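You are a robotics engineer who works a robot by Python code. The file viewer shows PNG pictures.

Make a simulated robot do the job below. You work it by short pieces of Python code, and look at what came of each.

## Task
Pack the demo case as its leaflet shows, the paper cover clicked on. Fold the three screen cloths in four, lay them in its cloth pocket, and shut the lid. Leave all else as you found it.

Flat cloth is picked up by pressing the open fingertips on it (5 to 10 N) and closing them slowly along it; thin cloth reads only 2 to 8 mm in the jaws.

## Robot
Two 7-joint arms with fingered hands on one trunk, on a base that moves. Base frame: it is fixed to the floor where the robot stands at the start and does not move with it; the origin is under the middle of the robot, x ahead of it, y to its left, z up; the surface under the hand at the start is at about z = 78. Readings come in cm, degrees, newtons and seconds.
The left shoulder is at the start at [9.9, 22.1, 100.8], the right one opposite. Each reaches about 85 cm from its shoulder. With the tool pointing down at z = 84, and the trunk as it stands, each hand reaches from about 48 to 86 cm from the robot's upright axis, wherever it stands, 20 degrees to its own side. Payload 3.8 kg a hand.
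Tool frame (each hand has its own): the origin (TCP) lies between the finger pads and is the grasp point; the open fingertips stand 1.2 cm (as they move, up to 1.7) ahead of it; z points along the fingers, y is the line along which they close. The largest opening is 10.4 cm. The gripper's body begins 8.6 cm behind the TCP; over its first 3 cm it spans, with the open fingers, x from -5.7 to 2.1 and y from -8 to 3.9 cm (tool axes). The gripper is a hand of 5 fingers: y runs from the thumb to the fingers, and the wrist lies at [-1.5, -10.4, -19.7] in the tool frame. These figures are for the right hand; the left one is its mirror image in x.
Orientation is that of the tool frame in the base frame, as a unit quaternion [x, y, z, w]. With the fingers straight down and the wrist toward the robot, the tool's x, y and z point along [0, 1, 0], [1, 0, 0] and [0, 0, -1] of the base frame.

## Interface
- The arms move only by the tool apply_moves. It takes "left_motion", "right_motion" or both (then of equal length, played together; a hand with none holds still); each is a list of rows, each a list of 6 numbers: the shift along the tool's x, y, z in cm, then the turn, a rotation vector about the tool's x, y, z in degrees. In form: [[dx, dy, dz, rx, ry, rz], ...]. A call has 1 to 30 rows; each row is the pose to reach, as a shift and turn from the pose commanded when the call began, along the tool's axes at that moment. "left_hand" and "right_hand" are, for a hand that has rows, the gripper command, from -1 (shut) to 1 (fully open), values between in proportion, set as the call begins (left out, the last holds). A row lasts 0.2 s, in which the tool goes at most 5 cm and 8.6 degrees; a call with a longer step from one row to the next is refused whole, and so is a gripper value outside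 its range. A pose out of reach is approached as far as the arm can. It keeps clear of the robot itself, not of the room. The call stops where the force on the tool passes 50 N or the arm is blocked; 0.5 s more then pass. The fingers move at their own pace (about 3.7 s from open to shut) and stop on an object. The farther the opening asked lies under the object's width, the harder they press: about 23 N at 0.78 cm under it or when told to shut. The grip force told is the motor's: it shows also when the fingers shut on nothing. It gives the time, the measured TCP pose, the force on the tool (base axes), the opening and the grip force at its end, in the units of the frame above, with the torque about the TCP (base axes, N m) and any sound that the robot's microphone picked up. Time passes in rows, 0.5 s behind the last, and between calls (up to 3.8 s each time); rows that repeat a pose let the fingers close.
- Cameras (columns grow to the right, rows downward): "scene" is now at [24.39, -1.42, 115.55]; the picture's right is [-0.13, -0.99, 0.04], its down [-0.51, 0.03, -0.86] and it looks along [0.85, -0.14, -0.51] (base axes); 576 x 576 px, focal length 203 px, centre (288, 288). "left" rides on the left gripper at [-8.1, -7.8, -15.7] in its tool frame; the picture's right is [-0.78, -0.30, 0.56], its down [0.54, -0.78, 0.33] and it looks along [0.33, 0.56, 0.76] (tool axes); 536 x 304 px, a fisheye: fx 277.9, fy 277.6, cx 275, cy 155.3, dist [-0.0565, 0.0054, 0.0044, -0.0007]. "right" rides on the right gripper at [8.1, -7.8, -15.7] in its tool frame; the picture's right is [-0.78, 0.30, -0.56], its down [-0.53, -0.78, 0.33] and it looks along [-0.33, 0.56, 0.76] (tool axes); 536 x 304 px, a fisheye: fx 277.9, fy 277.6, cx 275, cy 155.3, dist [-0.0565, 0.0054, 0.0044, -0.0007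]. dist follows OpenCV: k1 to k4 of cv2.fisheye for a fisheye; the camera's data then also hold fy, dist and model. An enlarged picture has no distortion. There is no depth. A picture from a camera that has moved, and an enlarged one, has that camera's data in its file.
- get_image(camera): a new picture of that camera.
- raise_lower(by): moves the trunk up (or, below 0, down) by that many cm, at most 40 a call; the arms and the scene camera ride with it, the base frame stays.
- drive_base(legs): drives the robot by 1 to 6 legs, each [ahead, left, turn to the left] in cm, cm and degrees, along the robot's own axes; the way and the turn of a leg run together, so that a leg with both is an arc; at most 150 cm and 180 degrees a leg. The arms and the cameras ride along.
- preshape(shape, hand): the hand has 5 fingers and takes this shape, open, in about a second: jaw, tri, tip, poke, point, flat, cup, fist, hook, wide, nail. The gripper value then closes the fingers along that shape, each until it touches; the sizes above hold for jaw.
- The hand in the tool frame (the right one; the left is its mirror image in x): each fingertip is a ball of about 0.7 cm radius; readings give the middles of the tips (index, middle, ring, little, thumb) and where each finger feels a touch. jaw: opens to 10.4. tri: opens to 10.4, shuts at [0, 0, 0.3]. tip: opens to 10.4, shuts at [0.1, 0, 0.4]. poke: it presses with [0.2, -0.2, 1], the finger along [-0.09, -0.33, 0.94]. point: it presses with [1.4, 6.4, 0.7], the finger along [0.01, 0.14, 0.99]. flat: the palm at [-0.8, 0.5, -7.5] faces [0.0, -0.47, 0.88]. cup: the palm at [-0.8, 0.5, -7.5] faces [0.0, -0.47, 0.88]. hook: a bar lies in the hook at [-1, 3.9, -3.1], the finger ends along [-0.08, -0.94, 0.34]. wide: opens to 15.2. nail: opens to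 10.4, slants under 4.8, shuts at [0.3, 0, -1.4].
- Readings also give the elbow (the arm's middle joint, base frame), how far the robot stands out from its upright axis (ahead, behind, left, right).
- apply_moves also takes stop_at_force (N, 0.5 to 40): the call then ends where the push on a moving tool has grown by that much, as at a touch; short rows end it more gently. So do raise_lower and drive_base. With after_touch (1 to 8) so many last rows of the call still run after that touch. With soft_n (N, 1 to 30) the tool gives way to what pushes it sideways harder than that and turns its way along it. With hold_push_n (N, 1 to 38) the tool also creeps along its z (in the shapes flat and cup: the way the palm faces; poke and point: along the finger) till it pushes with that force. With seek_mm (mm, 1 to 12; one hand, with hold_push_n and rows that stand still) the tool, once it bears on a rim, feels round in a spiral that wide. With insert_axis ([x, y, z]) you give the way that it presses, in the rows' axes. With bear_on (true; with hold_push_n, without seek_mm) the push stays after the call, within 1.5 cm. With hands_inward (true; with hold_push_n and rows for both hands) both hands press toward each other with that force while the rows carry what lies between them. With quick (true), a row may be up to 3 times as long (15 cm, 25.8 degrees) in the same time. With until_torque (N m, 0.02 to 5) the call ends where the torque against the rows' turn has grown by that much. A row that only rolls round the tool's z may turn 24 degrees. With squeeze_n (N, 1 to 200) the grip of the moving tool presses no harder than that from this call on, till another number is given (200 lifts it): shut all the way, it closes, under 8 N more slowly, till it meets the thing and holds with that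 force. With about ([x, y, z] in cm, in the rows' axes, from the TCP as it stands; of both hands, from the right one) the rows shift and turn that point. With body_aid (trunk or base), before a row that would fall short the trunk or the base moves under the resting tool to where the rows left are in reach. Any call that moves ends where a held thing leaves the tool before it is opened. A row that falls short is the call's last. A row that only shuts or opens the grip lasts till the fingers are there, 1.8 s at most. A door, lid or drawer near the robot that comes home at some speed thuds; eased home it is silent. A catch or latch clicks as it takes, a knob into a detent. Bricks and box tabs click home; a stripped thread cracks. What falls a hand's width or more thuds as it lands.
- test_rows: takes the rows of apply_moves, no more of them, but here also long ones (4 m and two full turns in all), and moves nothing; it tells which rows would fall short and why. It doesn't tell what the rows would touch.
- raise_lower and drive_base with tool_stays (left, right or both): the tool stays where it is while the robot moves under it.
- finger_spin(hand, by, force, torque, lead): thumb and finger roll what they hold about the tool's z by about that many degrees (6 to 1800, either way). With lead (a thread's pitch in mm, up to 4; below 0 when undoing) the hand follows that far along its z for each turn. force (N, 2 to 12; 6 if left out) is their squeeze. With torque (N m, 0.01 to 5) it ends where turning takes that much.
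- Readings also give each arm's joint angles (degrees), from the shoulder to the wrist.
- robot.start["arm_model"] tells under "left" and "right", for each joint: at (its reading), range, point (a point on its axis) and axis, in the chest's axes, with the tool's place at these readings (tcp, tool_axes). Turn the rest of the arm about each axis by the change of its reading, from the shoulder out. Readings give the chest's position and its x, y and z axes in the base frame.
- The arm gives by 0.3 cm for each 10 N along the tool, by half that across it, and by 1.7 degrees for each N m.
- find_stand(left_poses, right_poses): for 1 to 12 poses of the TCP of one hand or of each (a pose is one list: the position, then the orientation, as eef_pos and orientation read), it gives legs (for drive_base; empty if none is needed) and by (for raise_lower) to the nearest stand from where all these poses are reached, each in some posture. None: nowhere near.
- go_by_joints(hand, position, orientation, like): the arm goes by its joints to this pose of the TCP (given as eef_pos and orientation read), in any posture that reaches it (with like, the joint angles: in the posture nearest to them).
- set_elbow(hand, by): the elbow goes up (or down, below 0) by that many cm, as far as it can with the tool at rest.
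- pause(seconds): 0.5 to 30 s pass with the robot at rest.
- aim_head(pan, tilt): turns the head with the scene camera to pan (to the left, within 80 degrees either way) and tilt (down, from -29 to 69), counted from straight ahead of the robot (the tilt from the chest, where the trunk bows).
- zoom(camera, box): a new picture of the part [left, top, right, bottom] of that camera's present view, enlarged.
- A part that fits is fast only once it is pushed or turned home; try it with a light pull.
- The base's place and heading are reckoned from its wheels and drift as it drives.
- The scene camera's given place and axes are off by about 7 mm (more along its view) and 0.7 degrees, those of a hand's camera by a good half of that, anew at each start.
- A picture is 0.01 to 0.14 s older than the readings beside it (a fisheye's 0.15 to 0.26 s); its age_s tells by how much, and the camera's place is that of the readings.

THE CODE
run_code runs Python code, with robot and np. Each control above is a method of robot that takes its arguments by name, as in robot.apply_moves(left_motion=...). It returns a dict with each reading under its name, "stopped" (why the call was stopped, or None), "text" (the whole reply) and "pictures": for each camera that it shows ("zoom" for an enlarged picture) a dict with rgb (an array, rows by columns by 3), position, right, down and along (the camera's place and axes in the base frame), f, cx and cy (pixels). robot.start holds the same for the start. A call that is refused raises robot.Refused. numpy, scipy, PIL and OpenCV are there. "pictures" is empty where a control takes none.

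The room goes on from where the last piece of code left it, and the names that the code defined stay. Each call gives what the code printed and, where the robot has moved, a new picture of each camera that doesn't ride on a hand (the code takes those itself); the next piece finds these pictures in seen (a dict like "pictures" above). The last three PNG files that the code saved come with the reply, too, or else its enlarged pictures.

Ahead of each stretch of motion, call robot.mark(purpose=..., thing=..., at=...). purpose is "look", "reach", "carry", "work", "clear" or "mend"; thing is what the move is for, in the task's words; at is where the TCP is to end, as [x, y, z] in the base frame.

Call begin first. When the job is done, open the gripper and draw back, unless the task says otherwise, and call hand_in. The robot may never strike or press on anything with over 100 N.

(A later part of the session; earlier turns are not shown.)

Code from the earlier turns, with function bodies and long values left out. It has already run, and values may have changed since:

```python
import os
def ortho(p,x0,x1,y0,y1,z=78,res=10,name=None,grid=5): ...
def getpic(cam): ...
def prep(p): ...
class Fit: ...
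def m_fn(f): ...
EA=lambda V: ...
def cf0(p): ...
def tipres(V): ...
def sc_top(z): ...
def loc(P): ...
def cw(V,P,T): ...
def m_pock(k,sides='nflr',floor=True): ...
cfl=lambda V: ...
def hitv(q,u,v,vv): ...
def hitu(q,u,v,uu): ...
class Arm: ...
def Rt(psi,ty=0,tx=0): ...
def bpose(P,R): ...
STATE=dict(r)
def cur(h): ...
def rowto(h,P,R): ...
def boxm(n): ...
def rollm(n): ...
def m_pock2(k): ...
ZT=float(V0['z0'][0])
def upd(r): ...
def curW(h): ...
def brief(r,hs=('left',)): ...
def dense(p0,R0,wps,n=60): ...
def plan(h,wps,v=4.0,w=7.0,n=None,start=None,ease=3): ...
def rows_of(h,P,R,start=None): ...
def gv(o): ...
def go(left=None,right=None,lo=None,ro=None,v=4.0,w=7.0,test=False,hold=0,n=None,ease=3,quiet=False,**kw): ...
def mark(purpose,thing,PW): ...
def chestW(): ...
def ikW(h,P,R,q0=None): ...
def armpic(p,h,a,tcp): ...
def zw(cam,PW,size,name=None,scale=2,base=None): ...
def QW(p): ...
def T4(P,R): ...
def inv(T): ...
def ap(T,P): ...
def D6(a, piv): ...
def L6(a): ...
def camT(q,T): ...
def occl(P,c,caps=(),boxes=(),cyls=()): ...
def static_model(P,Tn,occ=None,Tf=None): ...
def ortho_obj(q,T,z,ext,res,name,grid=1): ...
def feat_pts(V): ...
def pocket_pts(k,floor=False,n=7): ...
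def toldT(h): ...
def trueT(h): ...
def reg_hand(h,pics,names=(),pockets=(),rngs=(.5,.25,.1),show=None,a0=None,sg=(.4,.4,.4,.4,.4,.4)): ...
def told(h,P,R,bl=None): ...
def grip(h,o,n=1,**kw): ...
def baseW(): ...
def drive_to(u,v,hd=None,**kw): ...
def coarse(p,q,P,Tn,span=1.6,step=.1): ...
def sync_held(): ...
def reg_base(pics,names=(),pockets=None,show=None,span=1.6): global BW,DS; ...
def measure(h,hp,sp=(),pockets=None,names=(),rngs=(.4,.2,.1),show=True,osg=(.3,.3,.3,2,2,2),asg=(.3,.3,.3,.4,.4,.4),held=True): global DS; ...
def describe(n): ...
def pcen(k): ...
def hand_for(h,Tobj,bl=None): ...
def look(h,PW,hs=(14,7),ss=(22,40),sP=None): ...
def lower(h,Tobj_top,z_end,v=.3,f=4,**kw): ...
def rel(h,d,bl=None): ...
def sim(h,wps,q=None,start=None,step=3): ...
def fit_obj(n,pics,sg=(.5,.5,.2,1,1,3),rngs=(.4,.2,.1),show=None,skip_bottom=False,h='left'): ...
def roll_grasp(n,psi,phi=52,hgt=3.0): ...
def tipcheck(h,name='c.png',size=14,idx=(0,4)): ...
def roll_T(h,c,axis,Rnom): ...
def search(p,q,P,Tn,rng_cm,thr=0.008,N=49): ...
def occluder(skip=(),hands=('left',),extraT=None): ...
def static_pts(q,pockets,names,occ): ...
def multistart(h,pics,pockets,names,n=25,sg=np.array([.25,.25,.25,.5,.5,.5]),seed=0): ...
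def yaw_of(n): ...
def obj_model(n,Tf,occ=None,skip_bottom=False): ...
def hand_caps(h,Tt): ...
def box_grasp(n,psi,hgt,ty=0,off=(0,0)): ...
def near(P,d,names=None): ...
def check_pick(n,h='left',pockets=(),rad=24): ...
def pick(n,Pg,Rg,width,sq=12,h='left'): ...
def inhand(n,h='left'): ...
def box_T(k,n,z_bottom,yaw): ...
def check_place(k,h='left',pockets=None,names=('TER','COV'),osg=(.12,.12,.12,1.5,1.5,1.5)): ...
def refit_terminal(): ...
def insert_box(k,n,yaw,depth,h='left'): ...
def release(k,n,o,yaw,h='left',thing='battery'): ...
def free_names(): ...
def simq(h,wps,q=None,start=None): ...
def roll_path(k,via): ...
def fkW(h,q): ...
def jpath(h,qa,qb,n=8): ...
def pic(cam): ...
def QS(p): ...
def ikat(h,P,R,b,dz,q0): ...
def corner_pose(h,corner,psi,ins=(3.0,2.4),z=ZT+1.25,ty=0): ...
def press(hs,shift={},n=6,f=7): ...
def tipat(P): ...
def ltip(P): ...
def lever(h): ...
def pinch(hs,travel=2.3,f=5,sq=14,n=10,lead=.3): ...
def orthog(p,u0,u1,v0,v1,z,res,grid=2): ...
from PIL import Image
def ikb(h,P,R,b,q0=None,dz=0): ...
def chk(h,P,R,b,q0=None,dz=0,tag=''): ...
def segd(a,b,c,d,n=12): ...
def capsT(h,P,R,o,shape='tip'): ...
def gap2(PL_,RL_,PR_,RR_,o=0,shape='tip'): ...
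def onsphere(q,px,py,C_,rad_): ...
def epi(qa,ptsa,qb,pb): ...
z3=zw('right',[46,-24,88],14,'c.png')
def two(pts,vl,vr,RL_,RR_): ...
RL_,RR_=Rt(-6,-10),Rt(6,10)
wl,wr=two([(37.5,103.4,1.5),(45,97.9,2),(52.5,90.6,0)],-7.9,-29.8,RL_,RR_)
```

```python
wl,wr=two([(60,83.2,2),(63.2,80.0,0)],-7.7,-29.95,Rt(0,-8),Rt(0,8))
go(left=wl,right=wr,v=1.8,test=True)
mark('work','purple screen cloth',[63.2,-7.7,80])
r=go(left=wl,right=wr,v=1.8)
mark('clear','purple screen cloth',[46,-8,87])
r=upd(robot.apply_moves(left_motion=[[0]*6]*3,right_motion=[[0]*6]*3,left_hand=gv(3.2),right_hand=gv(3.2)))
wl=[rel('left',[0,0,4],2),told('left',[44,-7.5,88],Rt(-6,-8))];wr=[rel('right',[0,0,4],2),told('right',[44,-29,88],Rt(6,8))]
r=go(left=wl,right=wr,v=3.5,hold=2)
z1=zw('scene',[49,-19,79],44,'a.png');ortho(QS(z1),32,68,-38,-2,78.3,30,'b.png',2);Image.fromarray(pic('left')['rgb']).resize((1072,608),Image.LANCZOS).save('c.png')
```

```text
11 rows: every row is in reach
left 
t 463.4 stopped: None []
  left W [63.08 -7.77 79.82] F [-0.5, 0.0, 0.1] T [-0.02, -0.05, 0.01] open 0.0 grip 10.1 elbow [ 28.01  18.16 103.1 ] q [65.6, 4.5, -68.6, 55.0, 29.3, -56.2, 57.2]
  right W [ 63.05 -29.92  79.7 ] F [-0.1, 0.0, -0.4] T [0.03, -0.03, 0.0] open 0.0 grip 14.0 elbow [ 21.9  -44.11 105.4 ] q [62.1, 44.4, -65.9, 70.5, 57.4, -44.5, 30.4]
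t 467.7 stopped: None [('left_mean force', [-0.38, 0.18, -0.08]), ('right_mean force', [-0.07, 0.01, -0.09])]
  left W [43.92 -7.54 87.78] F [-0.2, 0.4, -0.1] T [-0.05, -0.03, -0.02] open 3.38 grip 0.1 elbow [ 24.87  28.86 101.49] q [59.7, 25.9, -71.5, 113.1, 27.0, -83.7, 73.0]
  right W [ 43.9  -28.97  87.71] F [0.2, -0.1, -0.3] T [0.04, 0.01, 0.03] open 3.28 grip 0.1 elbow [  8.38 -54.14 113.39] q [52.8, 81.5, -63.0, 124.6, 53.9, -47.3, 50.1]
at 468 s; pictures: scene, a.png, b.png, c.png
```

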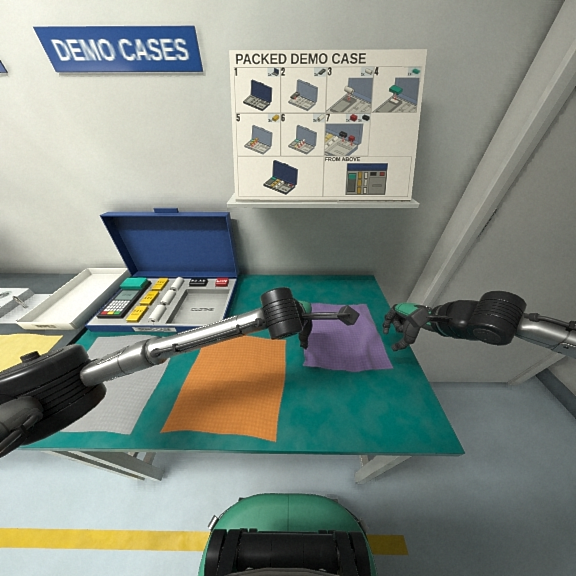

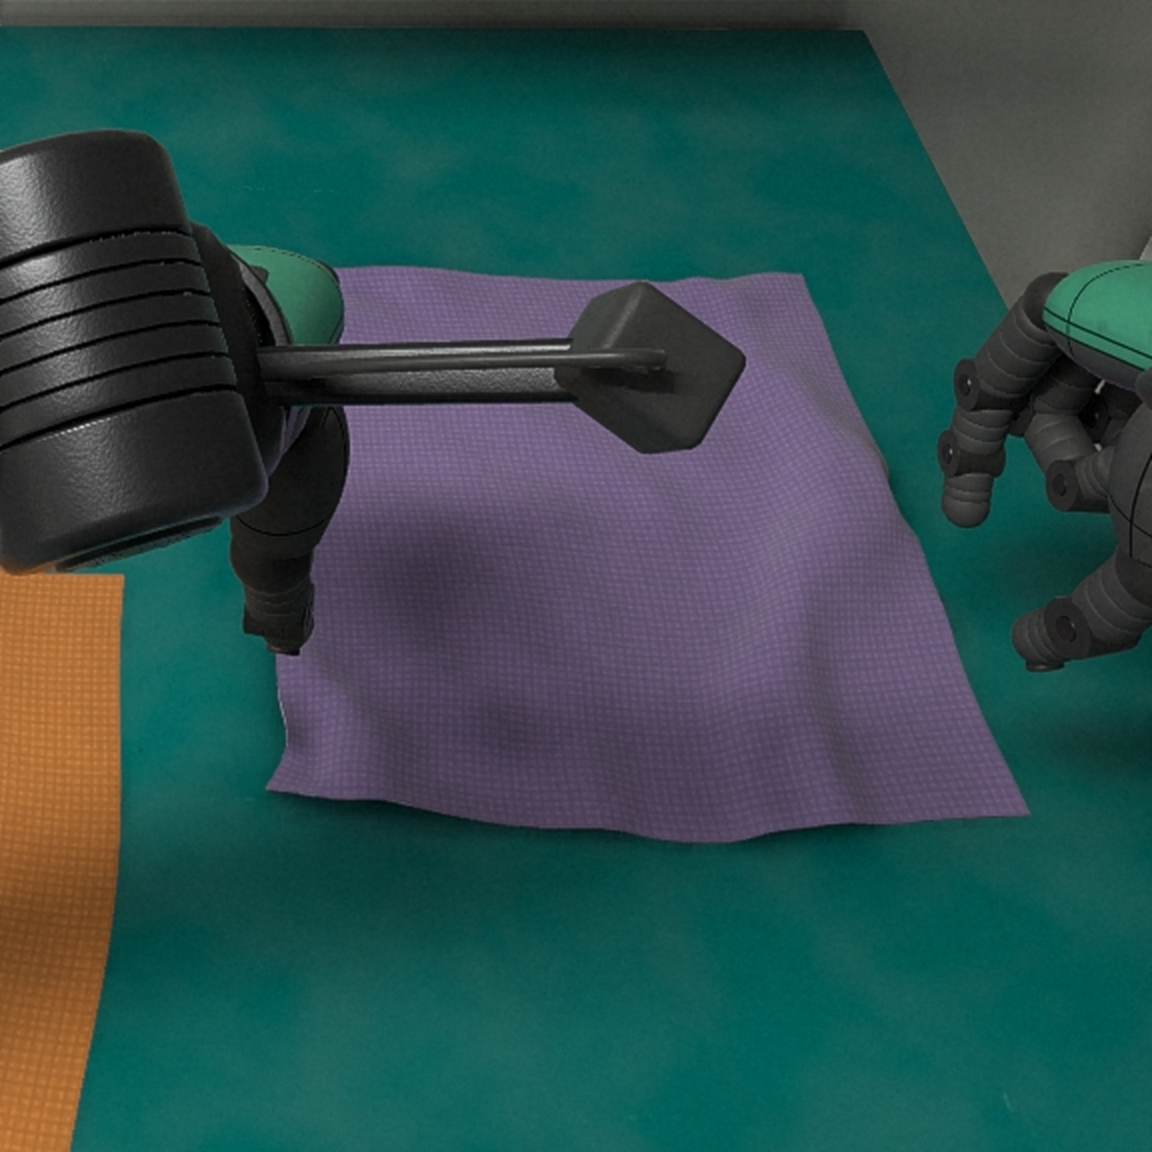

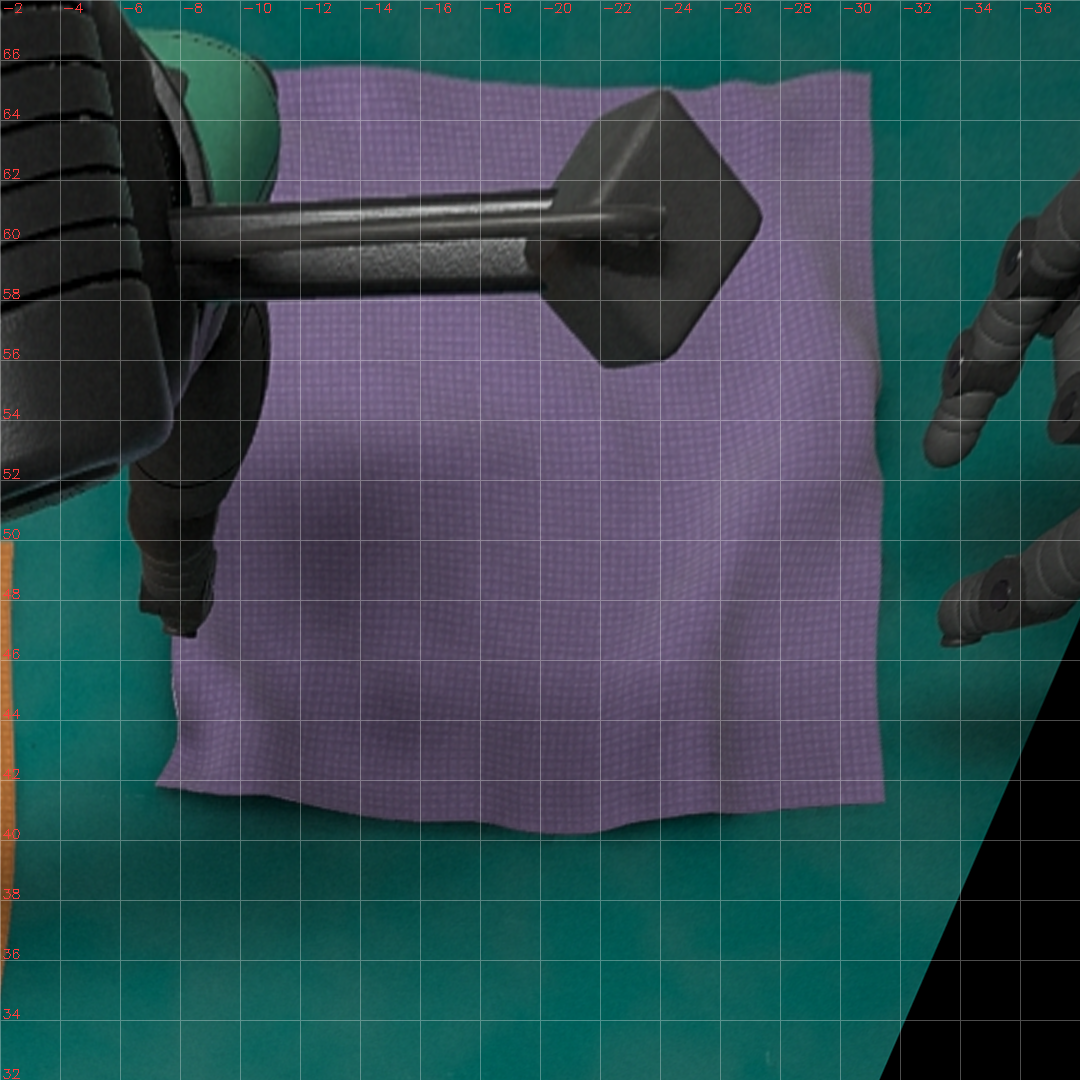

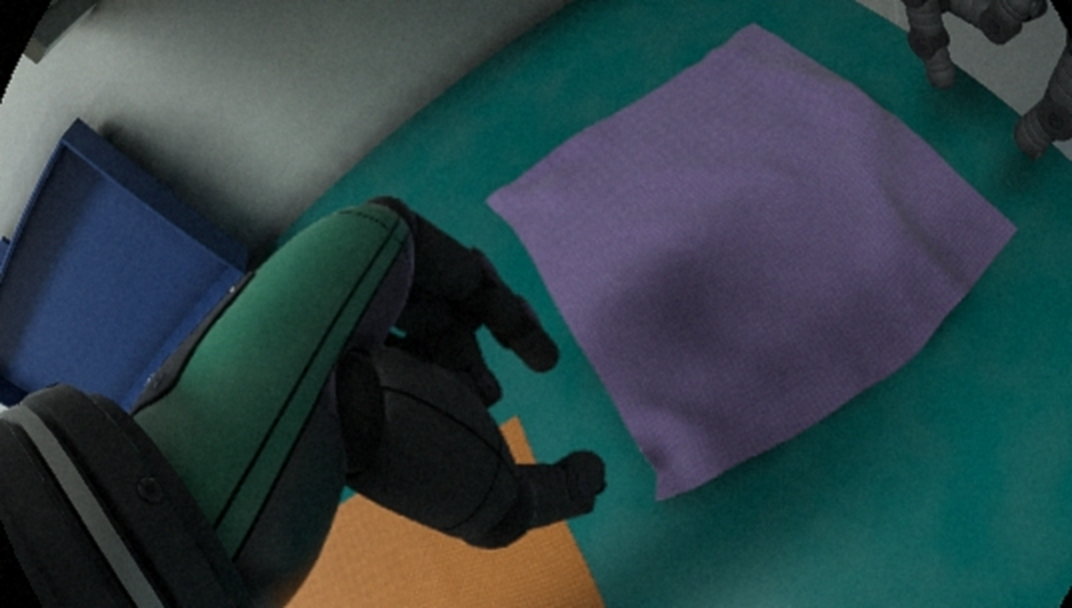

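```python
def zwS(cam,PW,size,name=None):
    b_=getpic(cam)
    for k in range(8):
        try: return zw(cam,PW,size*.88**k,name,base=b_)
        except robot.Refused as e: pass
    raise RuntimeError('zoom')
def panel(items,name):
    ims=[]
    for q,u0,u1,v0,v1,z,res in items:
        ortho(q,u0,u1,v0,v1,z,res,'_t.png',1 if u1-u0<13 else 2);ims.append(np.array(Image.open('_t.png')))
    os.remove('_t.png')
    n=len(ims);c=2 if n<=4 else 3;h=max(i.shape[0] for i in ims);w=max(i.shape[1] for i in ims);out=np.zeros((h*((n+c-1)//c),w*c,3),np.uint8)
    for k,i in enumerate(ims): out[k//c*h:k//c*h+i.shape[0],k%c*w:k%c*w+i.shape[1]]=i
    Image.fromarray(out).save(name)
zl=QS(zwS('left',[43,-9,78.3],12));zr=QS(zwS('right',[43,-29.5,78.3],12));qs=QS(z1)
panel([(zl,38,48,-14,-4,78.25,55),(zr,38,48,-34,-24,78.25,55),(qs,38,48,-14,-4,78.25,55),(qs,38,48,-34,-24,78.25,55)],'a.png')
zl2=QS(zwS('left',[60,-18,78.3],34));zr2=QS(zwS('right',[60,-18,78.3],34))
panel([(zl2,52,70,-34,-4,78.25,20),(zr2,52,70,-34,-4,78.25,20)],'b.png')
```

```text
at 468 s; pictures: a.png, b.png
```

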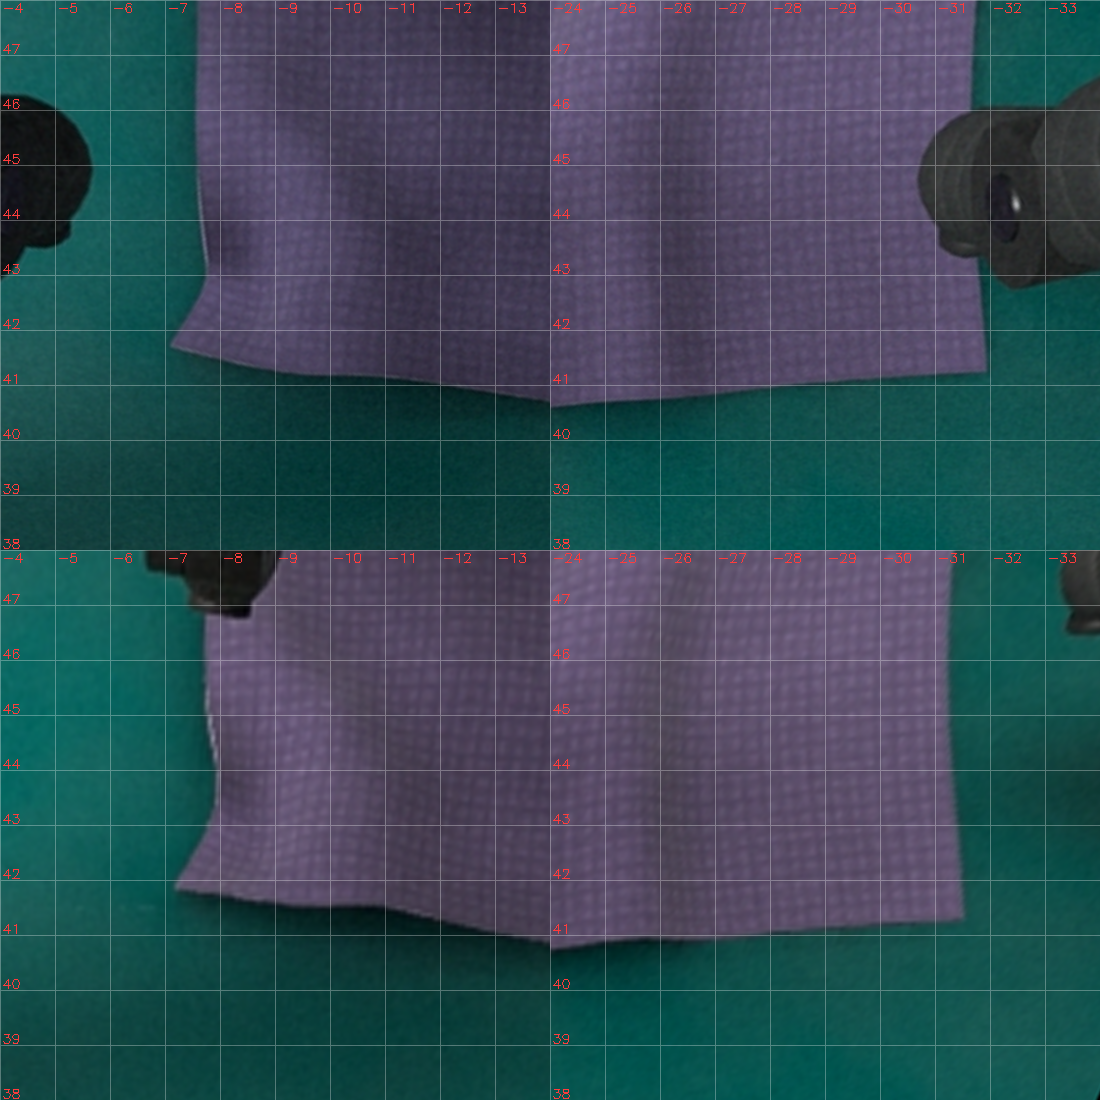

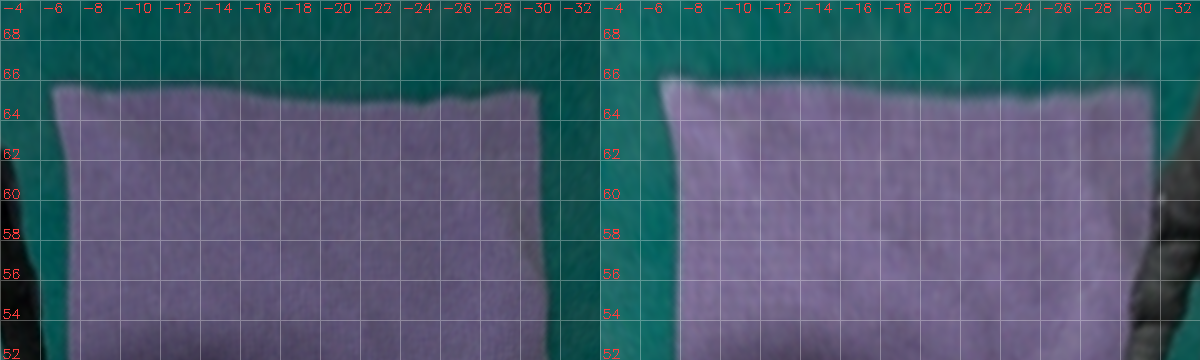

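```python
RL_,RR_=Rt(0,-8,1),Rt(0,8,1)
PLp,PRp=np.array([42.1,-9.4,ZT+1.75]),np.array([42.1,-29.8,ZT+1.75])
wl=[told('left',PLp+[0,0,2.5],RL_,1.5),told('left',PLp,RL_)];wr=[told('right',PRp+[0,0,2.5],RR_,1.5),told('right',PRp,RR_)]
mark('reach','purple screen cloth',PLp-[0,0,.6])
r=go(left=wl,right=wr,v=2,lo=2.4,ro=2.4)
r=press(('left','right'),n=5,f=5);lever('left');lever('right')
for h in('left','right'): print(ap(trueT(h),np.array(STATE[h+'_fingertips']))[[0,4]])
zwS('left',PLp,7,'a.png');zwS('right',PRp,7,'b.png');
```

```text
t 469.5 stopped: None []
  left W [42.03 -9.48 79.5 ] F [-0.4, 0.1, 0.1] T [-0.01, -0.05, 0.02] open 2.2 grip 0.1 elbow [23.06 26.59 98.1 ] q [52.5, 21.4, -79.0, 106.7, 13.0, -80.8, 83.3]
  right W [ 42.   -29.85  79.48] F [-0.1, 0.1, -0.3] T [0.02, -0.03, 0.0] open 2.16 grip 0.1 elbow [  8.18 -53.75 111.39] q [42.8, 79.3, -67.7, 122.0, 32.0, -41.2, 67.4]
t 470.8 stopped: None [('left_mean force', [-0.36, 0.44, 2.89]), ('left_touch', [None, None, None, None, [0.62, -2.1, 1.1]]), ('right_mean force', [-0.24, -0.3, 3.13]), ('right_touch', [None, None, None, None, [-0.59, -2.19, 1.1]])]
  left W [41.96 -9.55 79.1 ] F [-0.1, 0.7, 3.8] T [-0.04, 0.02, 0.01] open 2.42 grip 0.1 elbow [22.92 26.5  97.88] q [52.2, 21.2, -79.1, 106.0, 12.7, -80.3, 83.3]
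  right W [ 41.94 -29.75  79.14] F [-0.4, -0.6, 4.9] T [-0.01, 0.11, 0.05] open 2.26 grip 0.0 elbow [  8.3  -53.69 111.2 ] q [42.5, 78.8, -67.8, 121.6, 31.5, -41.1, 67.7]
left F tool [ 0.2  0.1 -3.9] load centre y -0.78
right F tool [ 0.2 -0.5 -4.9] load centre y -2.2
[[43.93 -9.6  79.04]
 [40.18 -9.49 79.02]]
[[ 43.93 -29.69  79.11]
 [ 39.93 -29.76  79.11]]
at 471 s; pictures: scene, a.png, b.png
```

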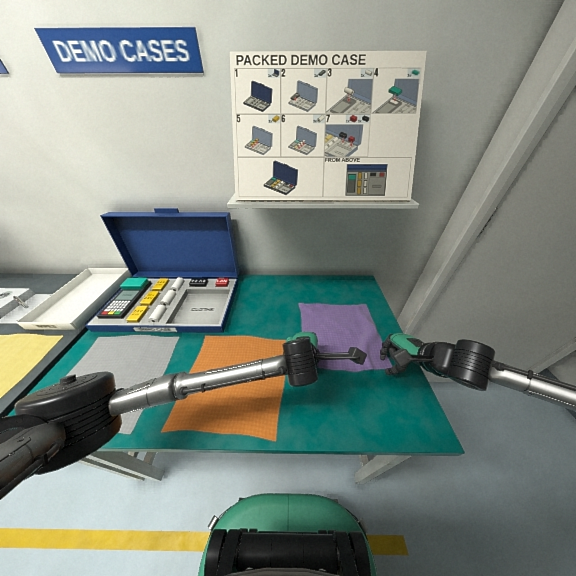

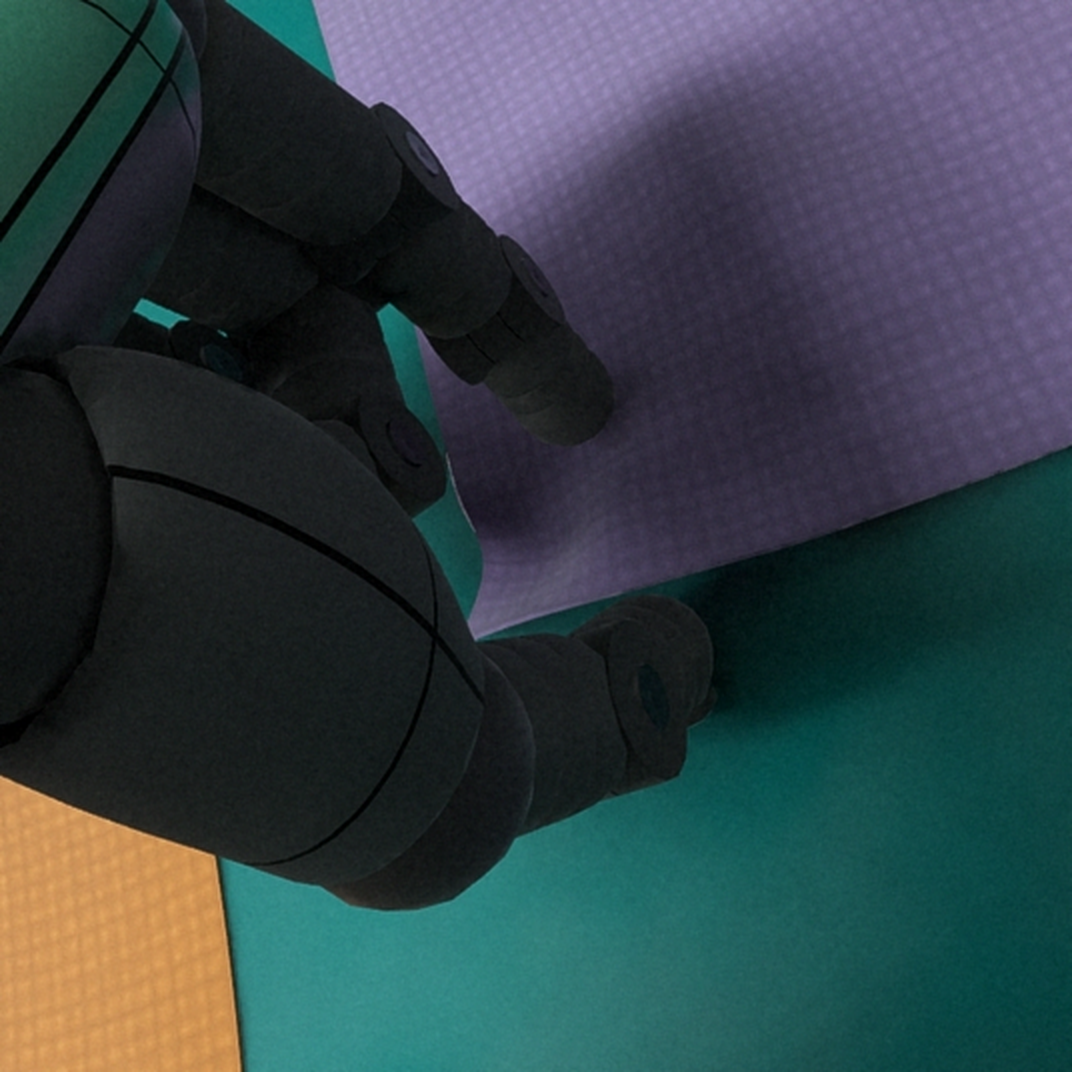

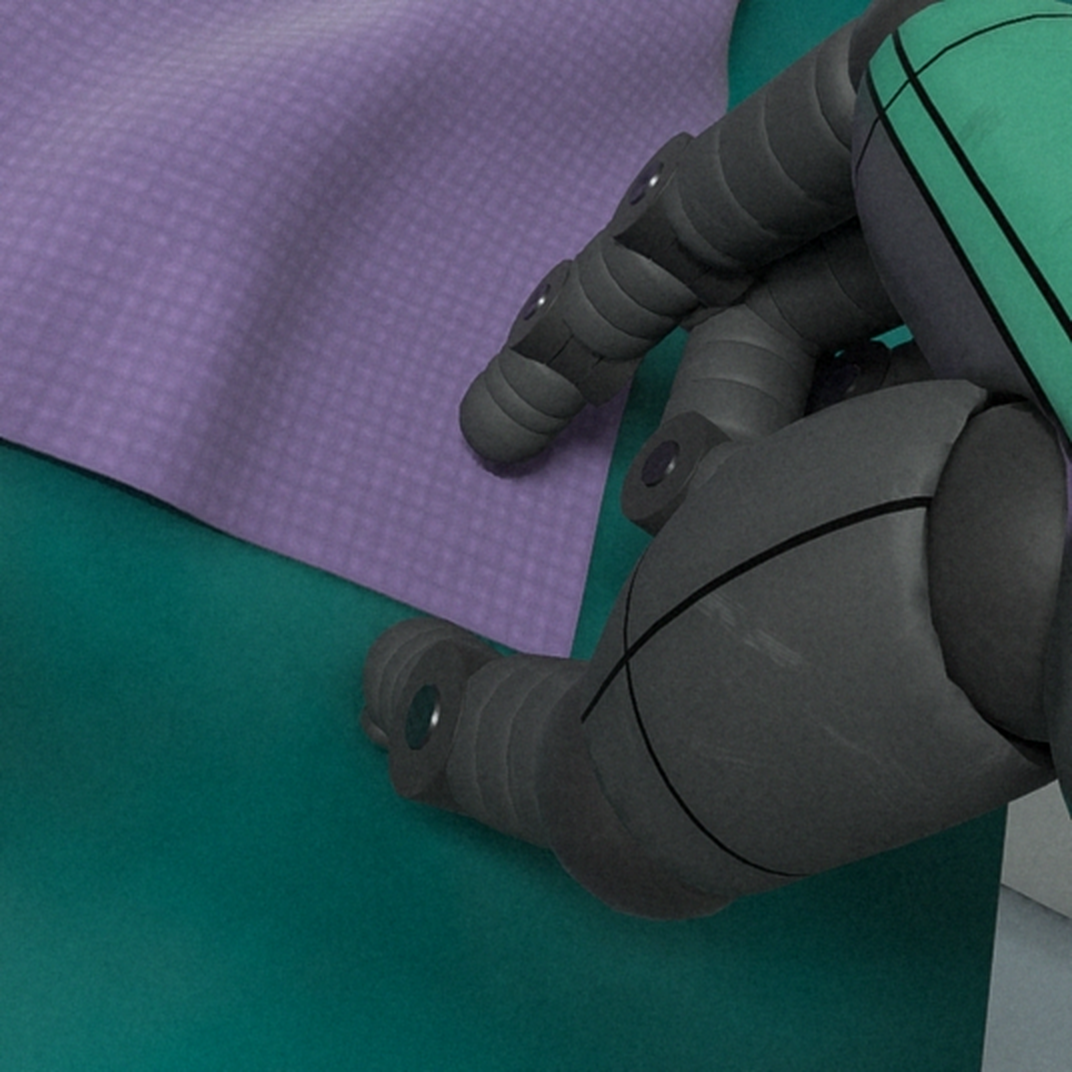

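```python
def pinch2(rx={},travel=1.45,f=5,sq=10,n=8,lead=.1,hs=('left','right')):
    a={h+'_motion':[[0,min(travel,.26*k+lead),0,rx.get(h,0),0,0] for k in range(1,n+1)] for h in hs};a.update({h+'_hand':-1 for h in hs})
    r=upd(robot.apply_moves(**a,hold_push_n=f,squeeze_n=sq));brief(r,hs)
    for h in hs: print(ap(trueT(h),np.array(STATE[h+'_fingertips']))[[0,4]])
    return r
mark('work','purple screen cloth',[43.5,-9.5,79.1])
r=pinch2({'right':1.5})
zwS('left',PLp+[1,0,0],7,'a.png');zwS('right',PRp+[1,0,0],7,'b.png');
```

```text
t 472.9 stopped: None [('left_mean force', [-3.2, -1.01, 5.7]), ('left_touch', [None, None, None, None, [0.55, -1.34, 1.21]]), ('right_mean force', [-2.44, -0.24, 3.83])]
  left W [43.3  -9.52 79.23] F [-2.1, -0.1, 4.8] T [0.02, 0.07, 0.01] open 0.0 grip 10.4 elbow [23.25 26.2  98.12] q [52.7, 20.6, -78.1, 103.8, 13.5, -79.2, 82.3]
  right W [ 43.33 -29.72  79.15] F [-2.5, -0.2, 3.7] T [0.0, 0.05, 0.0] open 0.0 grip 9.8 elbow [  9.26 -53.23 110.39] q [44.5, 76.1, -67.3, 118.2, 36.9, -42.6, 62.7]
[[43.8  -9.83 79.2 ]
 [42.44 -9.44 79.08]]
[[ 43.31 -29.55  79.13]
 [ 42.45 -29.79  79.05]]
at 475 s; pictures: scene, a.png, b.png
```

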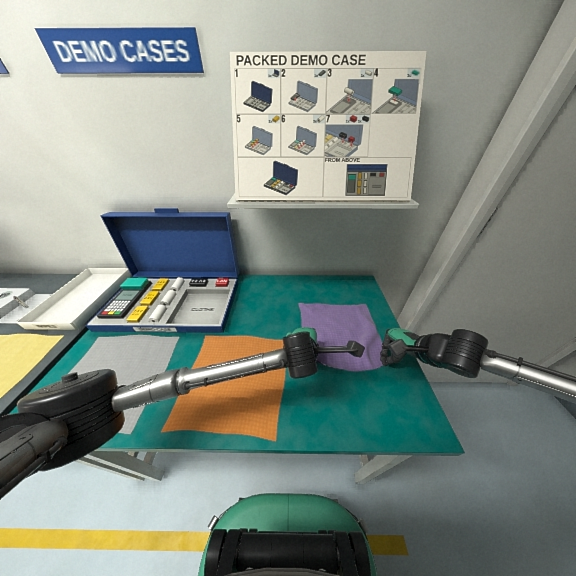

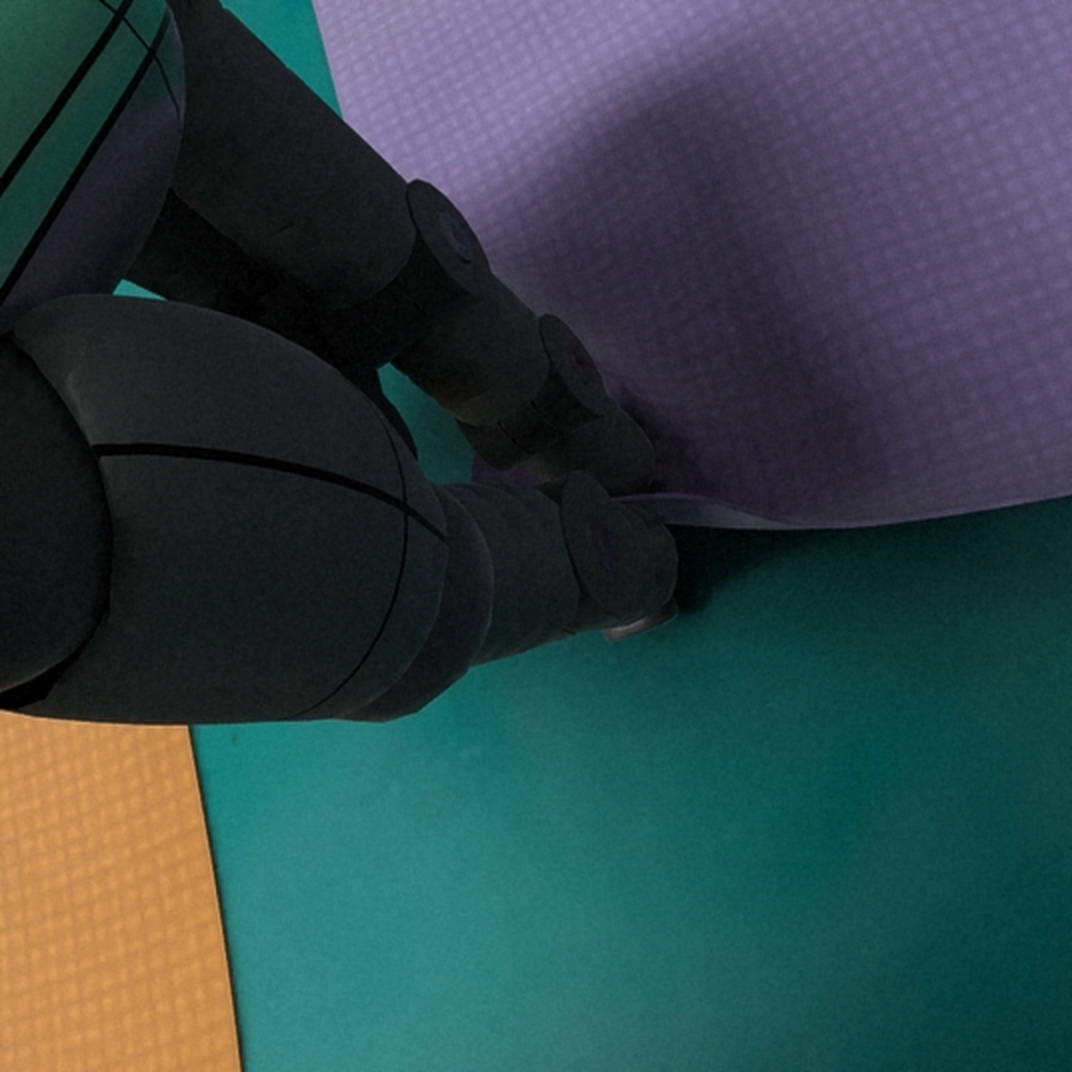

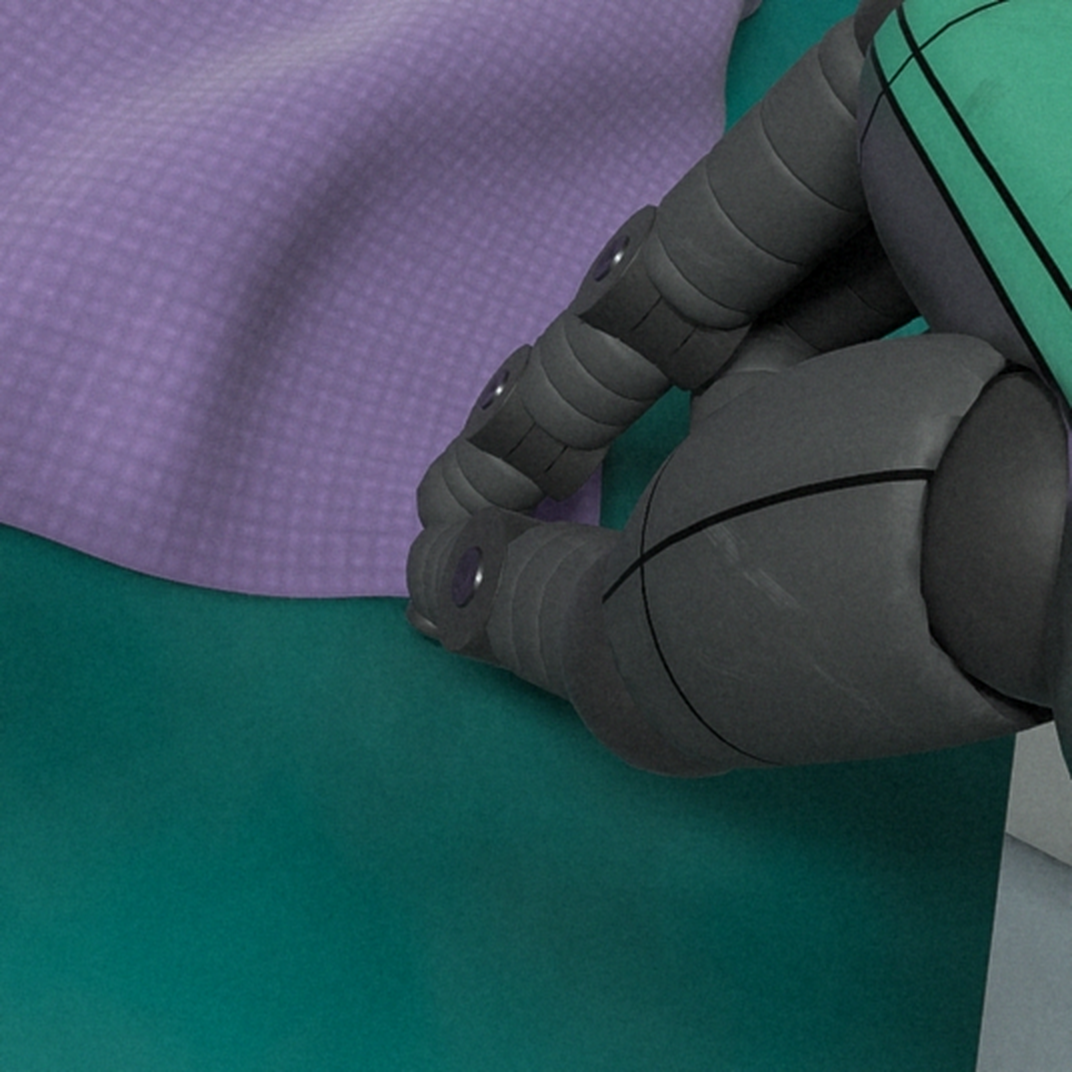

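```python
mark('mend','purple screen cloth',[43.2,-29.7,80.3])
wr=[rel('right',[0,0,1.2],.4),told('right',[43.2,-29.7,80.6],Rt(0,8,1))]
r=go(right=wr,v=1.2,ro=3.6,ease=0,hold=4)
zr=QS(zwS('right',[43,-29.5,78.3],10,'b.png'));ortho(zr,38,48,-34,-24,78.25,80,'a.png',1)
print(ap(trueT('right'),np.array(STATE['right_fingertips']))[[0,4]],STATE['right_fingertips'])
```

```text
t 476.7 stopped: None [('left_mean force', [-3.01, 0.47, 5.25]), ('left_touch', [None, None, None, None, [0.57, -1.24, 1.16]]), ('right_mean force', [-0.05, 0.03, -0.17])]
  right W [ 43.2  -29.82  80.11] F [0.2, 0.0, -0.3] T [0.02, 0.02, 0.03] open 3.4 grip 0.0 elbow [  8.66 -53.6  110.99] q [43.8, 77.8, -66.6, 120.6, 34.0, -42.4, 65.8]
[[ 45.81 -29.8   80.05]
 [ 40.74 -29.83  80.16]] [[-0.02, 2.5, 0.41], [-0.88, -0.4, -4.66], [-2.51, -0.75, -5.54], [-3.57, -0.81, -6.19], [-0.04, -2.56, 0.2]]
at 477 s; pictures: scene, b.png, a.png
```

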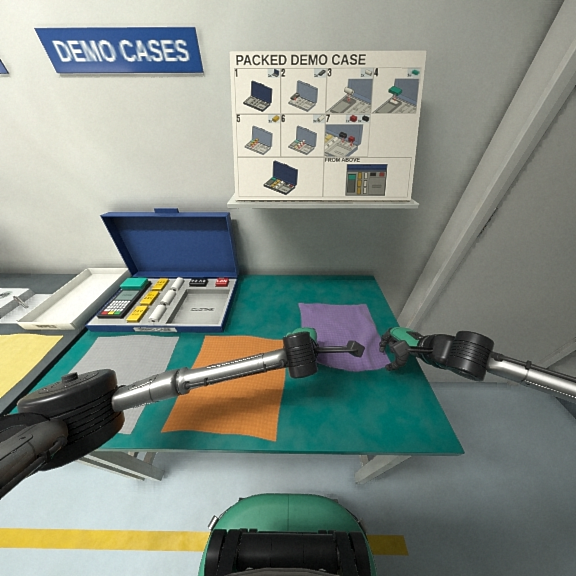

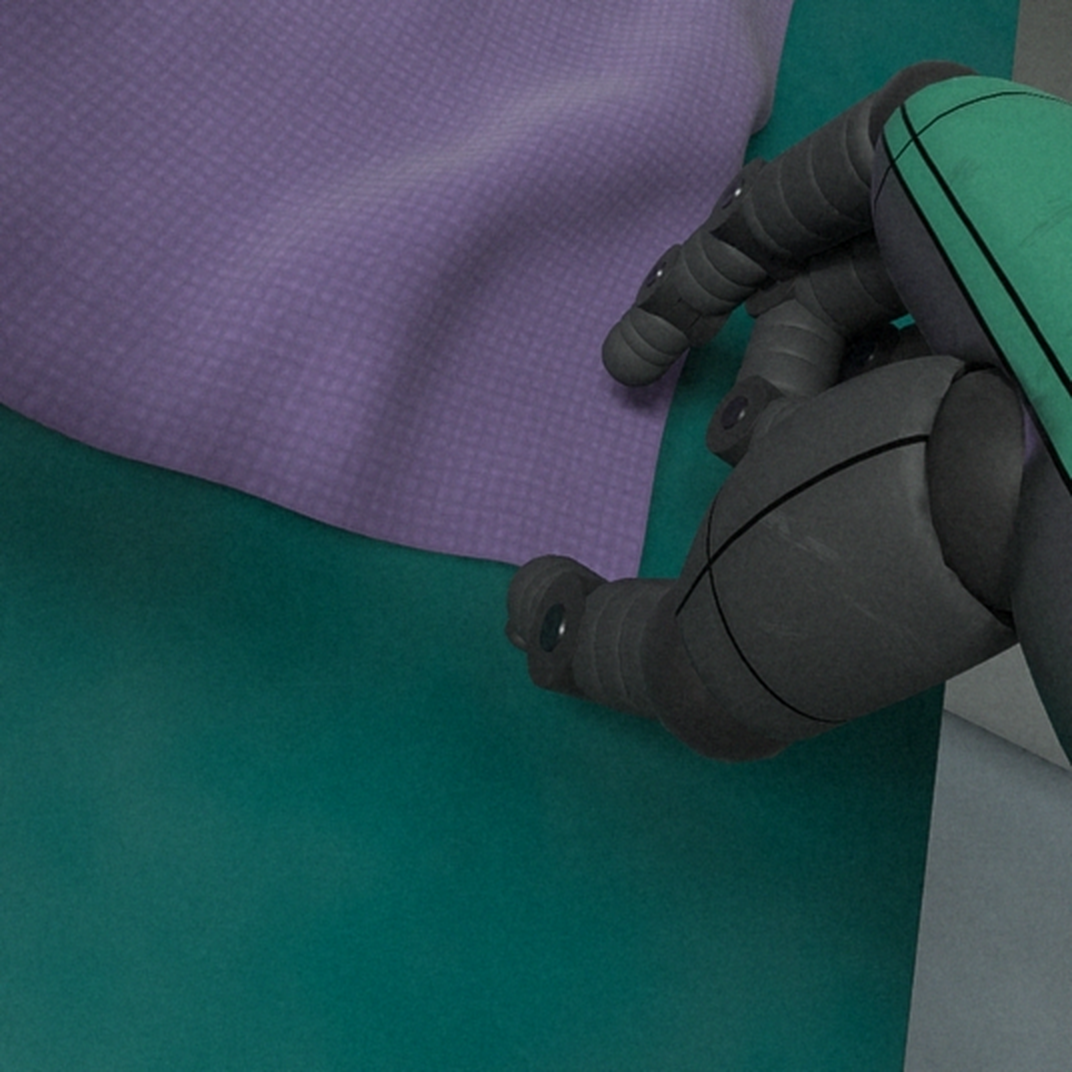

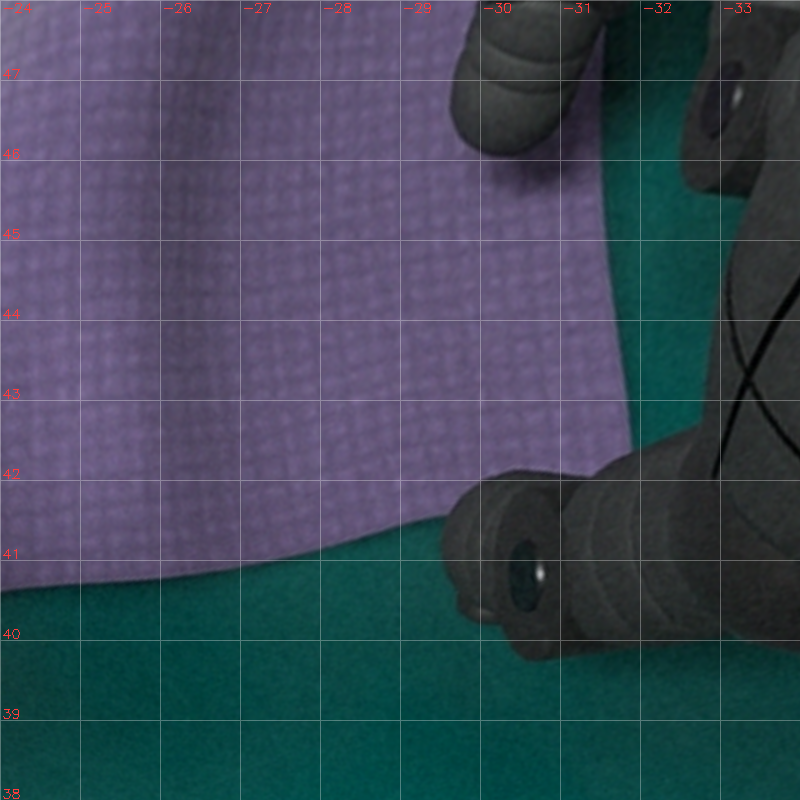

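```python
r=go(right=[told('right',[43.2,-29.7,ZT+1.6],Rt(0,8,1))],v=1.2,ease=0,quiet=True)
r=press(('right',),n=4,f=7);lever('right')
print(ap(trueT('right'),np.array(STATE['right_fingertips']))[[0,4]],STATE['right_fingertips'])
```

```text
t 483.2 stopped: None [('left_mean force', [-2.37, 0.27, 4.87]), ('left_touch', [None, None, None, None, [0.56, -1.36, 1.19]]), ('right_mean force', [-0.23, -0.62, 5.31]), ('right_touch', [None, None, None, None, [-0.63, -2.76, 1.16]])]
  right W [ 43.1  -29.58  79.16] F [-0.3, -0.9, 7.6] T [-0.07, 0.23, 0.05] open 3.48 grip 0.1 elbow [  8.88 -53.45 110.4 ] q [42.9, 76.7, -67.0, 119.6, 32.5, -42.0, 66.4]
right F tool [ 0.3 -0.4 -7.6] load centre y -3.14
[[ 45.71 -29.54  79.1 ]
 [ 40.65 -29.59  79.21]] [[-0.02, 2.5, 0.41], [-0.88, -0.4, -4.66], [-2.51, -0.75, -5.54], [-3.57, -0.81, -6.19], [-0.04, -2.56, 0.2]]
at 483 s; pictures: scene
```

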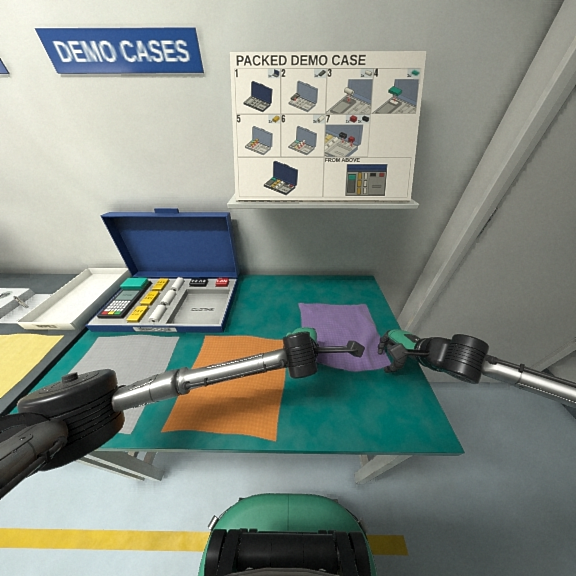

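```python
def tipit(rx,f=6,n=3):
    r=upd(robot.apply_moves(**{h+'_motion':[[0,0,0,a,0,0]]*n for h,a in rx.items()},hold_push_n=f));brief(r,tuple(rx))
    for h in rx: lever(h);print(ap(trueT(h),np.array(STATE[h+'_fingertips']))[[0,4]])
    return r
r=tipit({'right':2.2})
```

```text
t 488.5 stopped: None [('left_mean force', [-2.44, 0.32, 4.78]), ('left_touch', [None, None, None, None, [0.58, -1.26, 1.17]]), ('right_mean force', [-0.06, -0.69, 4.75])]
  right W [ 43.22 -29.67  79.15] F [0.1, -0.9, 5.0] T [0.06, -0.14, -0.01] open 3.42 grip 0.2 elbow [  9.14 -53.31 110.3 ] q [43.9, 76.2, -67.0, 118.6, 36.0, -42.7, 63.8]
right F tool [-0.2 -0.2 -5.1] load centre y 3.02
[[ 45.75 -29.62  79.06]
 [ 40.77 -29.55  79.17]]
at 489 s; pictures: scene
```

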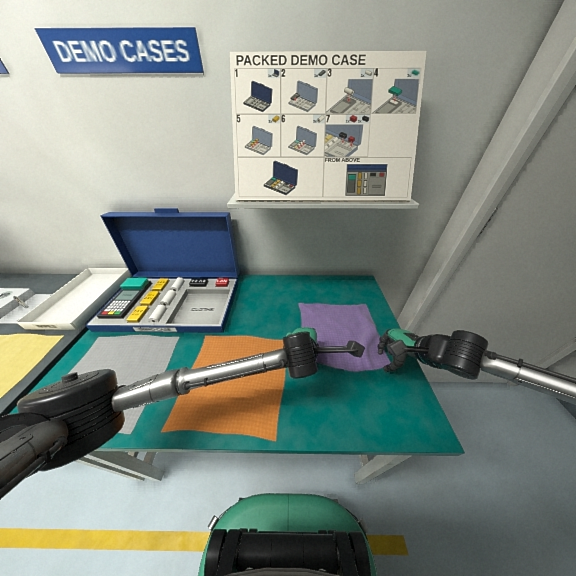

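```python
r=tipit({'right':-1.0},f=8)
R_=curW('right')[1];print('tx',np.degrees(np.arcsin(R_[2,1])))
```

```text
t 493.8 stopped: None [('left_mean force', [-1.96, 0.07, 4.46]), ('left_touch', [None, None, None, None, [0.55, -1.32, 1.25]]), ('right_mean force', [-1.02, -0.66, 7.94]), ('right_touch', [None, None, None, None, [-0.64, -2.9, 1.11]])]
  right W [ 43.18 -29.6   79.13] F [-1.1, -0.9, 7.7] T [0.01, -0.1, -0.02] open 3.56 grip 0.0 elbow [  9.14 -53.31 110.3 ] q [43.5, 76.3, -66.9, 118.9, 34.6, -42.3, 64.8]
right F tool [ 0.5 -1.3 -7.7] load centre y 1.5
[[ 45.85 -29.58  79.05]
 [ 40.58 -29.49  79.12]]
tx 0.145633940734471
at 494 s; pictures: scene
```

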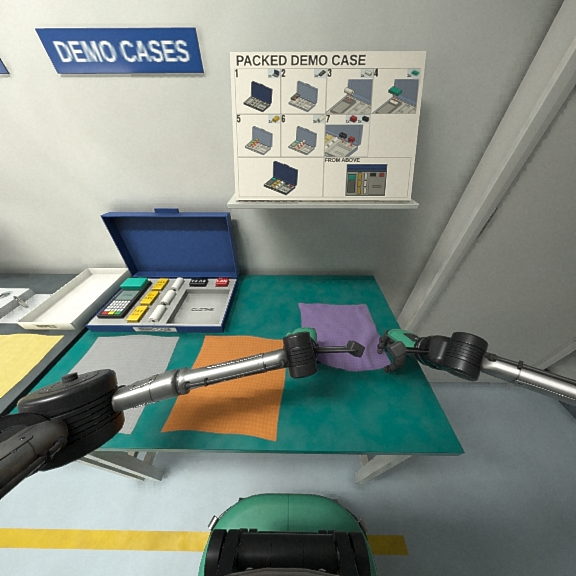

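```python
r=pinch2({'right':-.5},travel=2.1,f=8,n=10,lead=.15,hs=('right',))
zwS('right',PRp+[2.5,0,0],7,'b.png');
```

```text
t 500.4 stopped: None [('left_mean force', [-1.19, 0.02, 3.77]), ('left_touch', [None, None, None, None, [0.54, -1.28, 1.23]]), ('right_mean force', [-5.04, -1.58, 8.97]), ('right_touch', [None, None, None, None, [-0.42, -0.66, 0.99]])]
  right W [ 45.08 -29.53  79.21] F [-2.5, -0.7, 5.0] T [-0.01, 0.05, 0.01] open 0.0 grip 10.3 elbow [ 10.14 -52.77 109.48] q [45.0, 73.4, -66.4, 115.3, 37.2, -42.8, 61.6]
[[ 45.46 -29.3   79.1 ]
 [ 44.46 -29.46  79.08]]
at 501 s; pictures: scene, b.png
```

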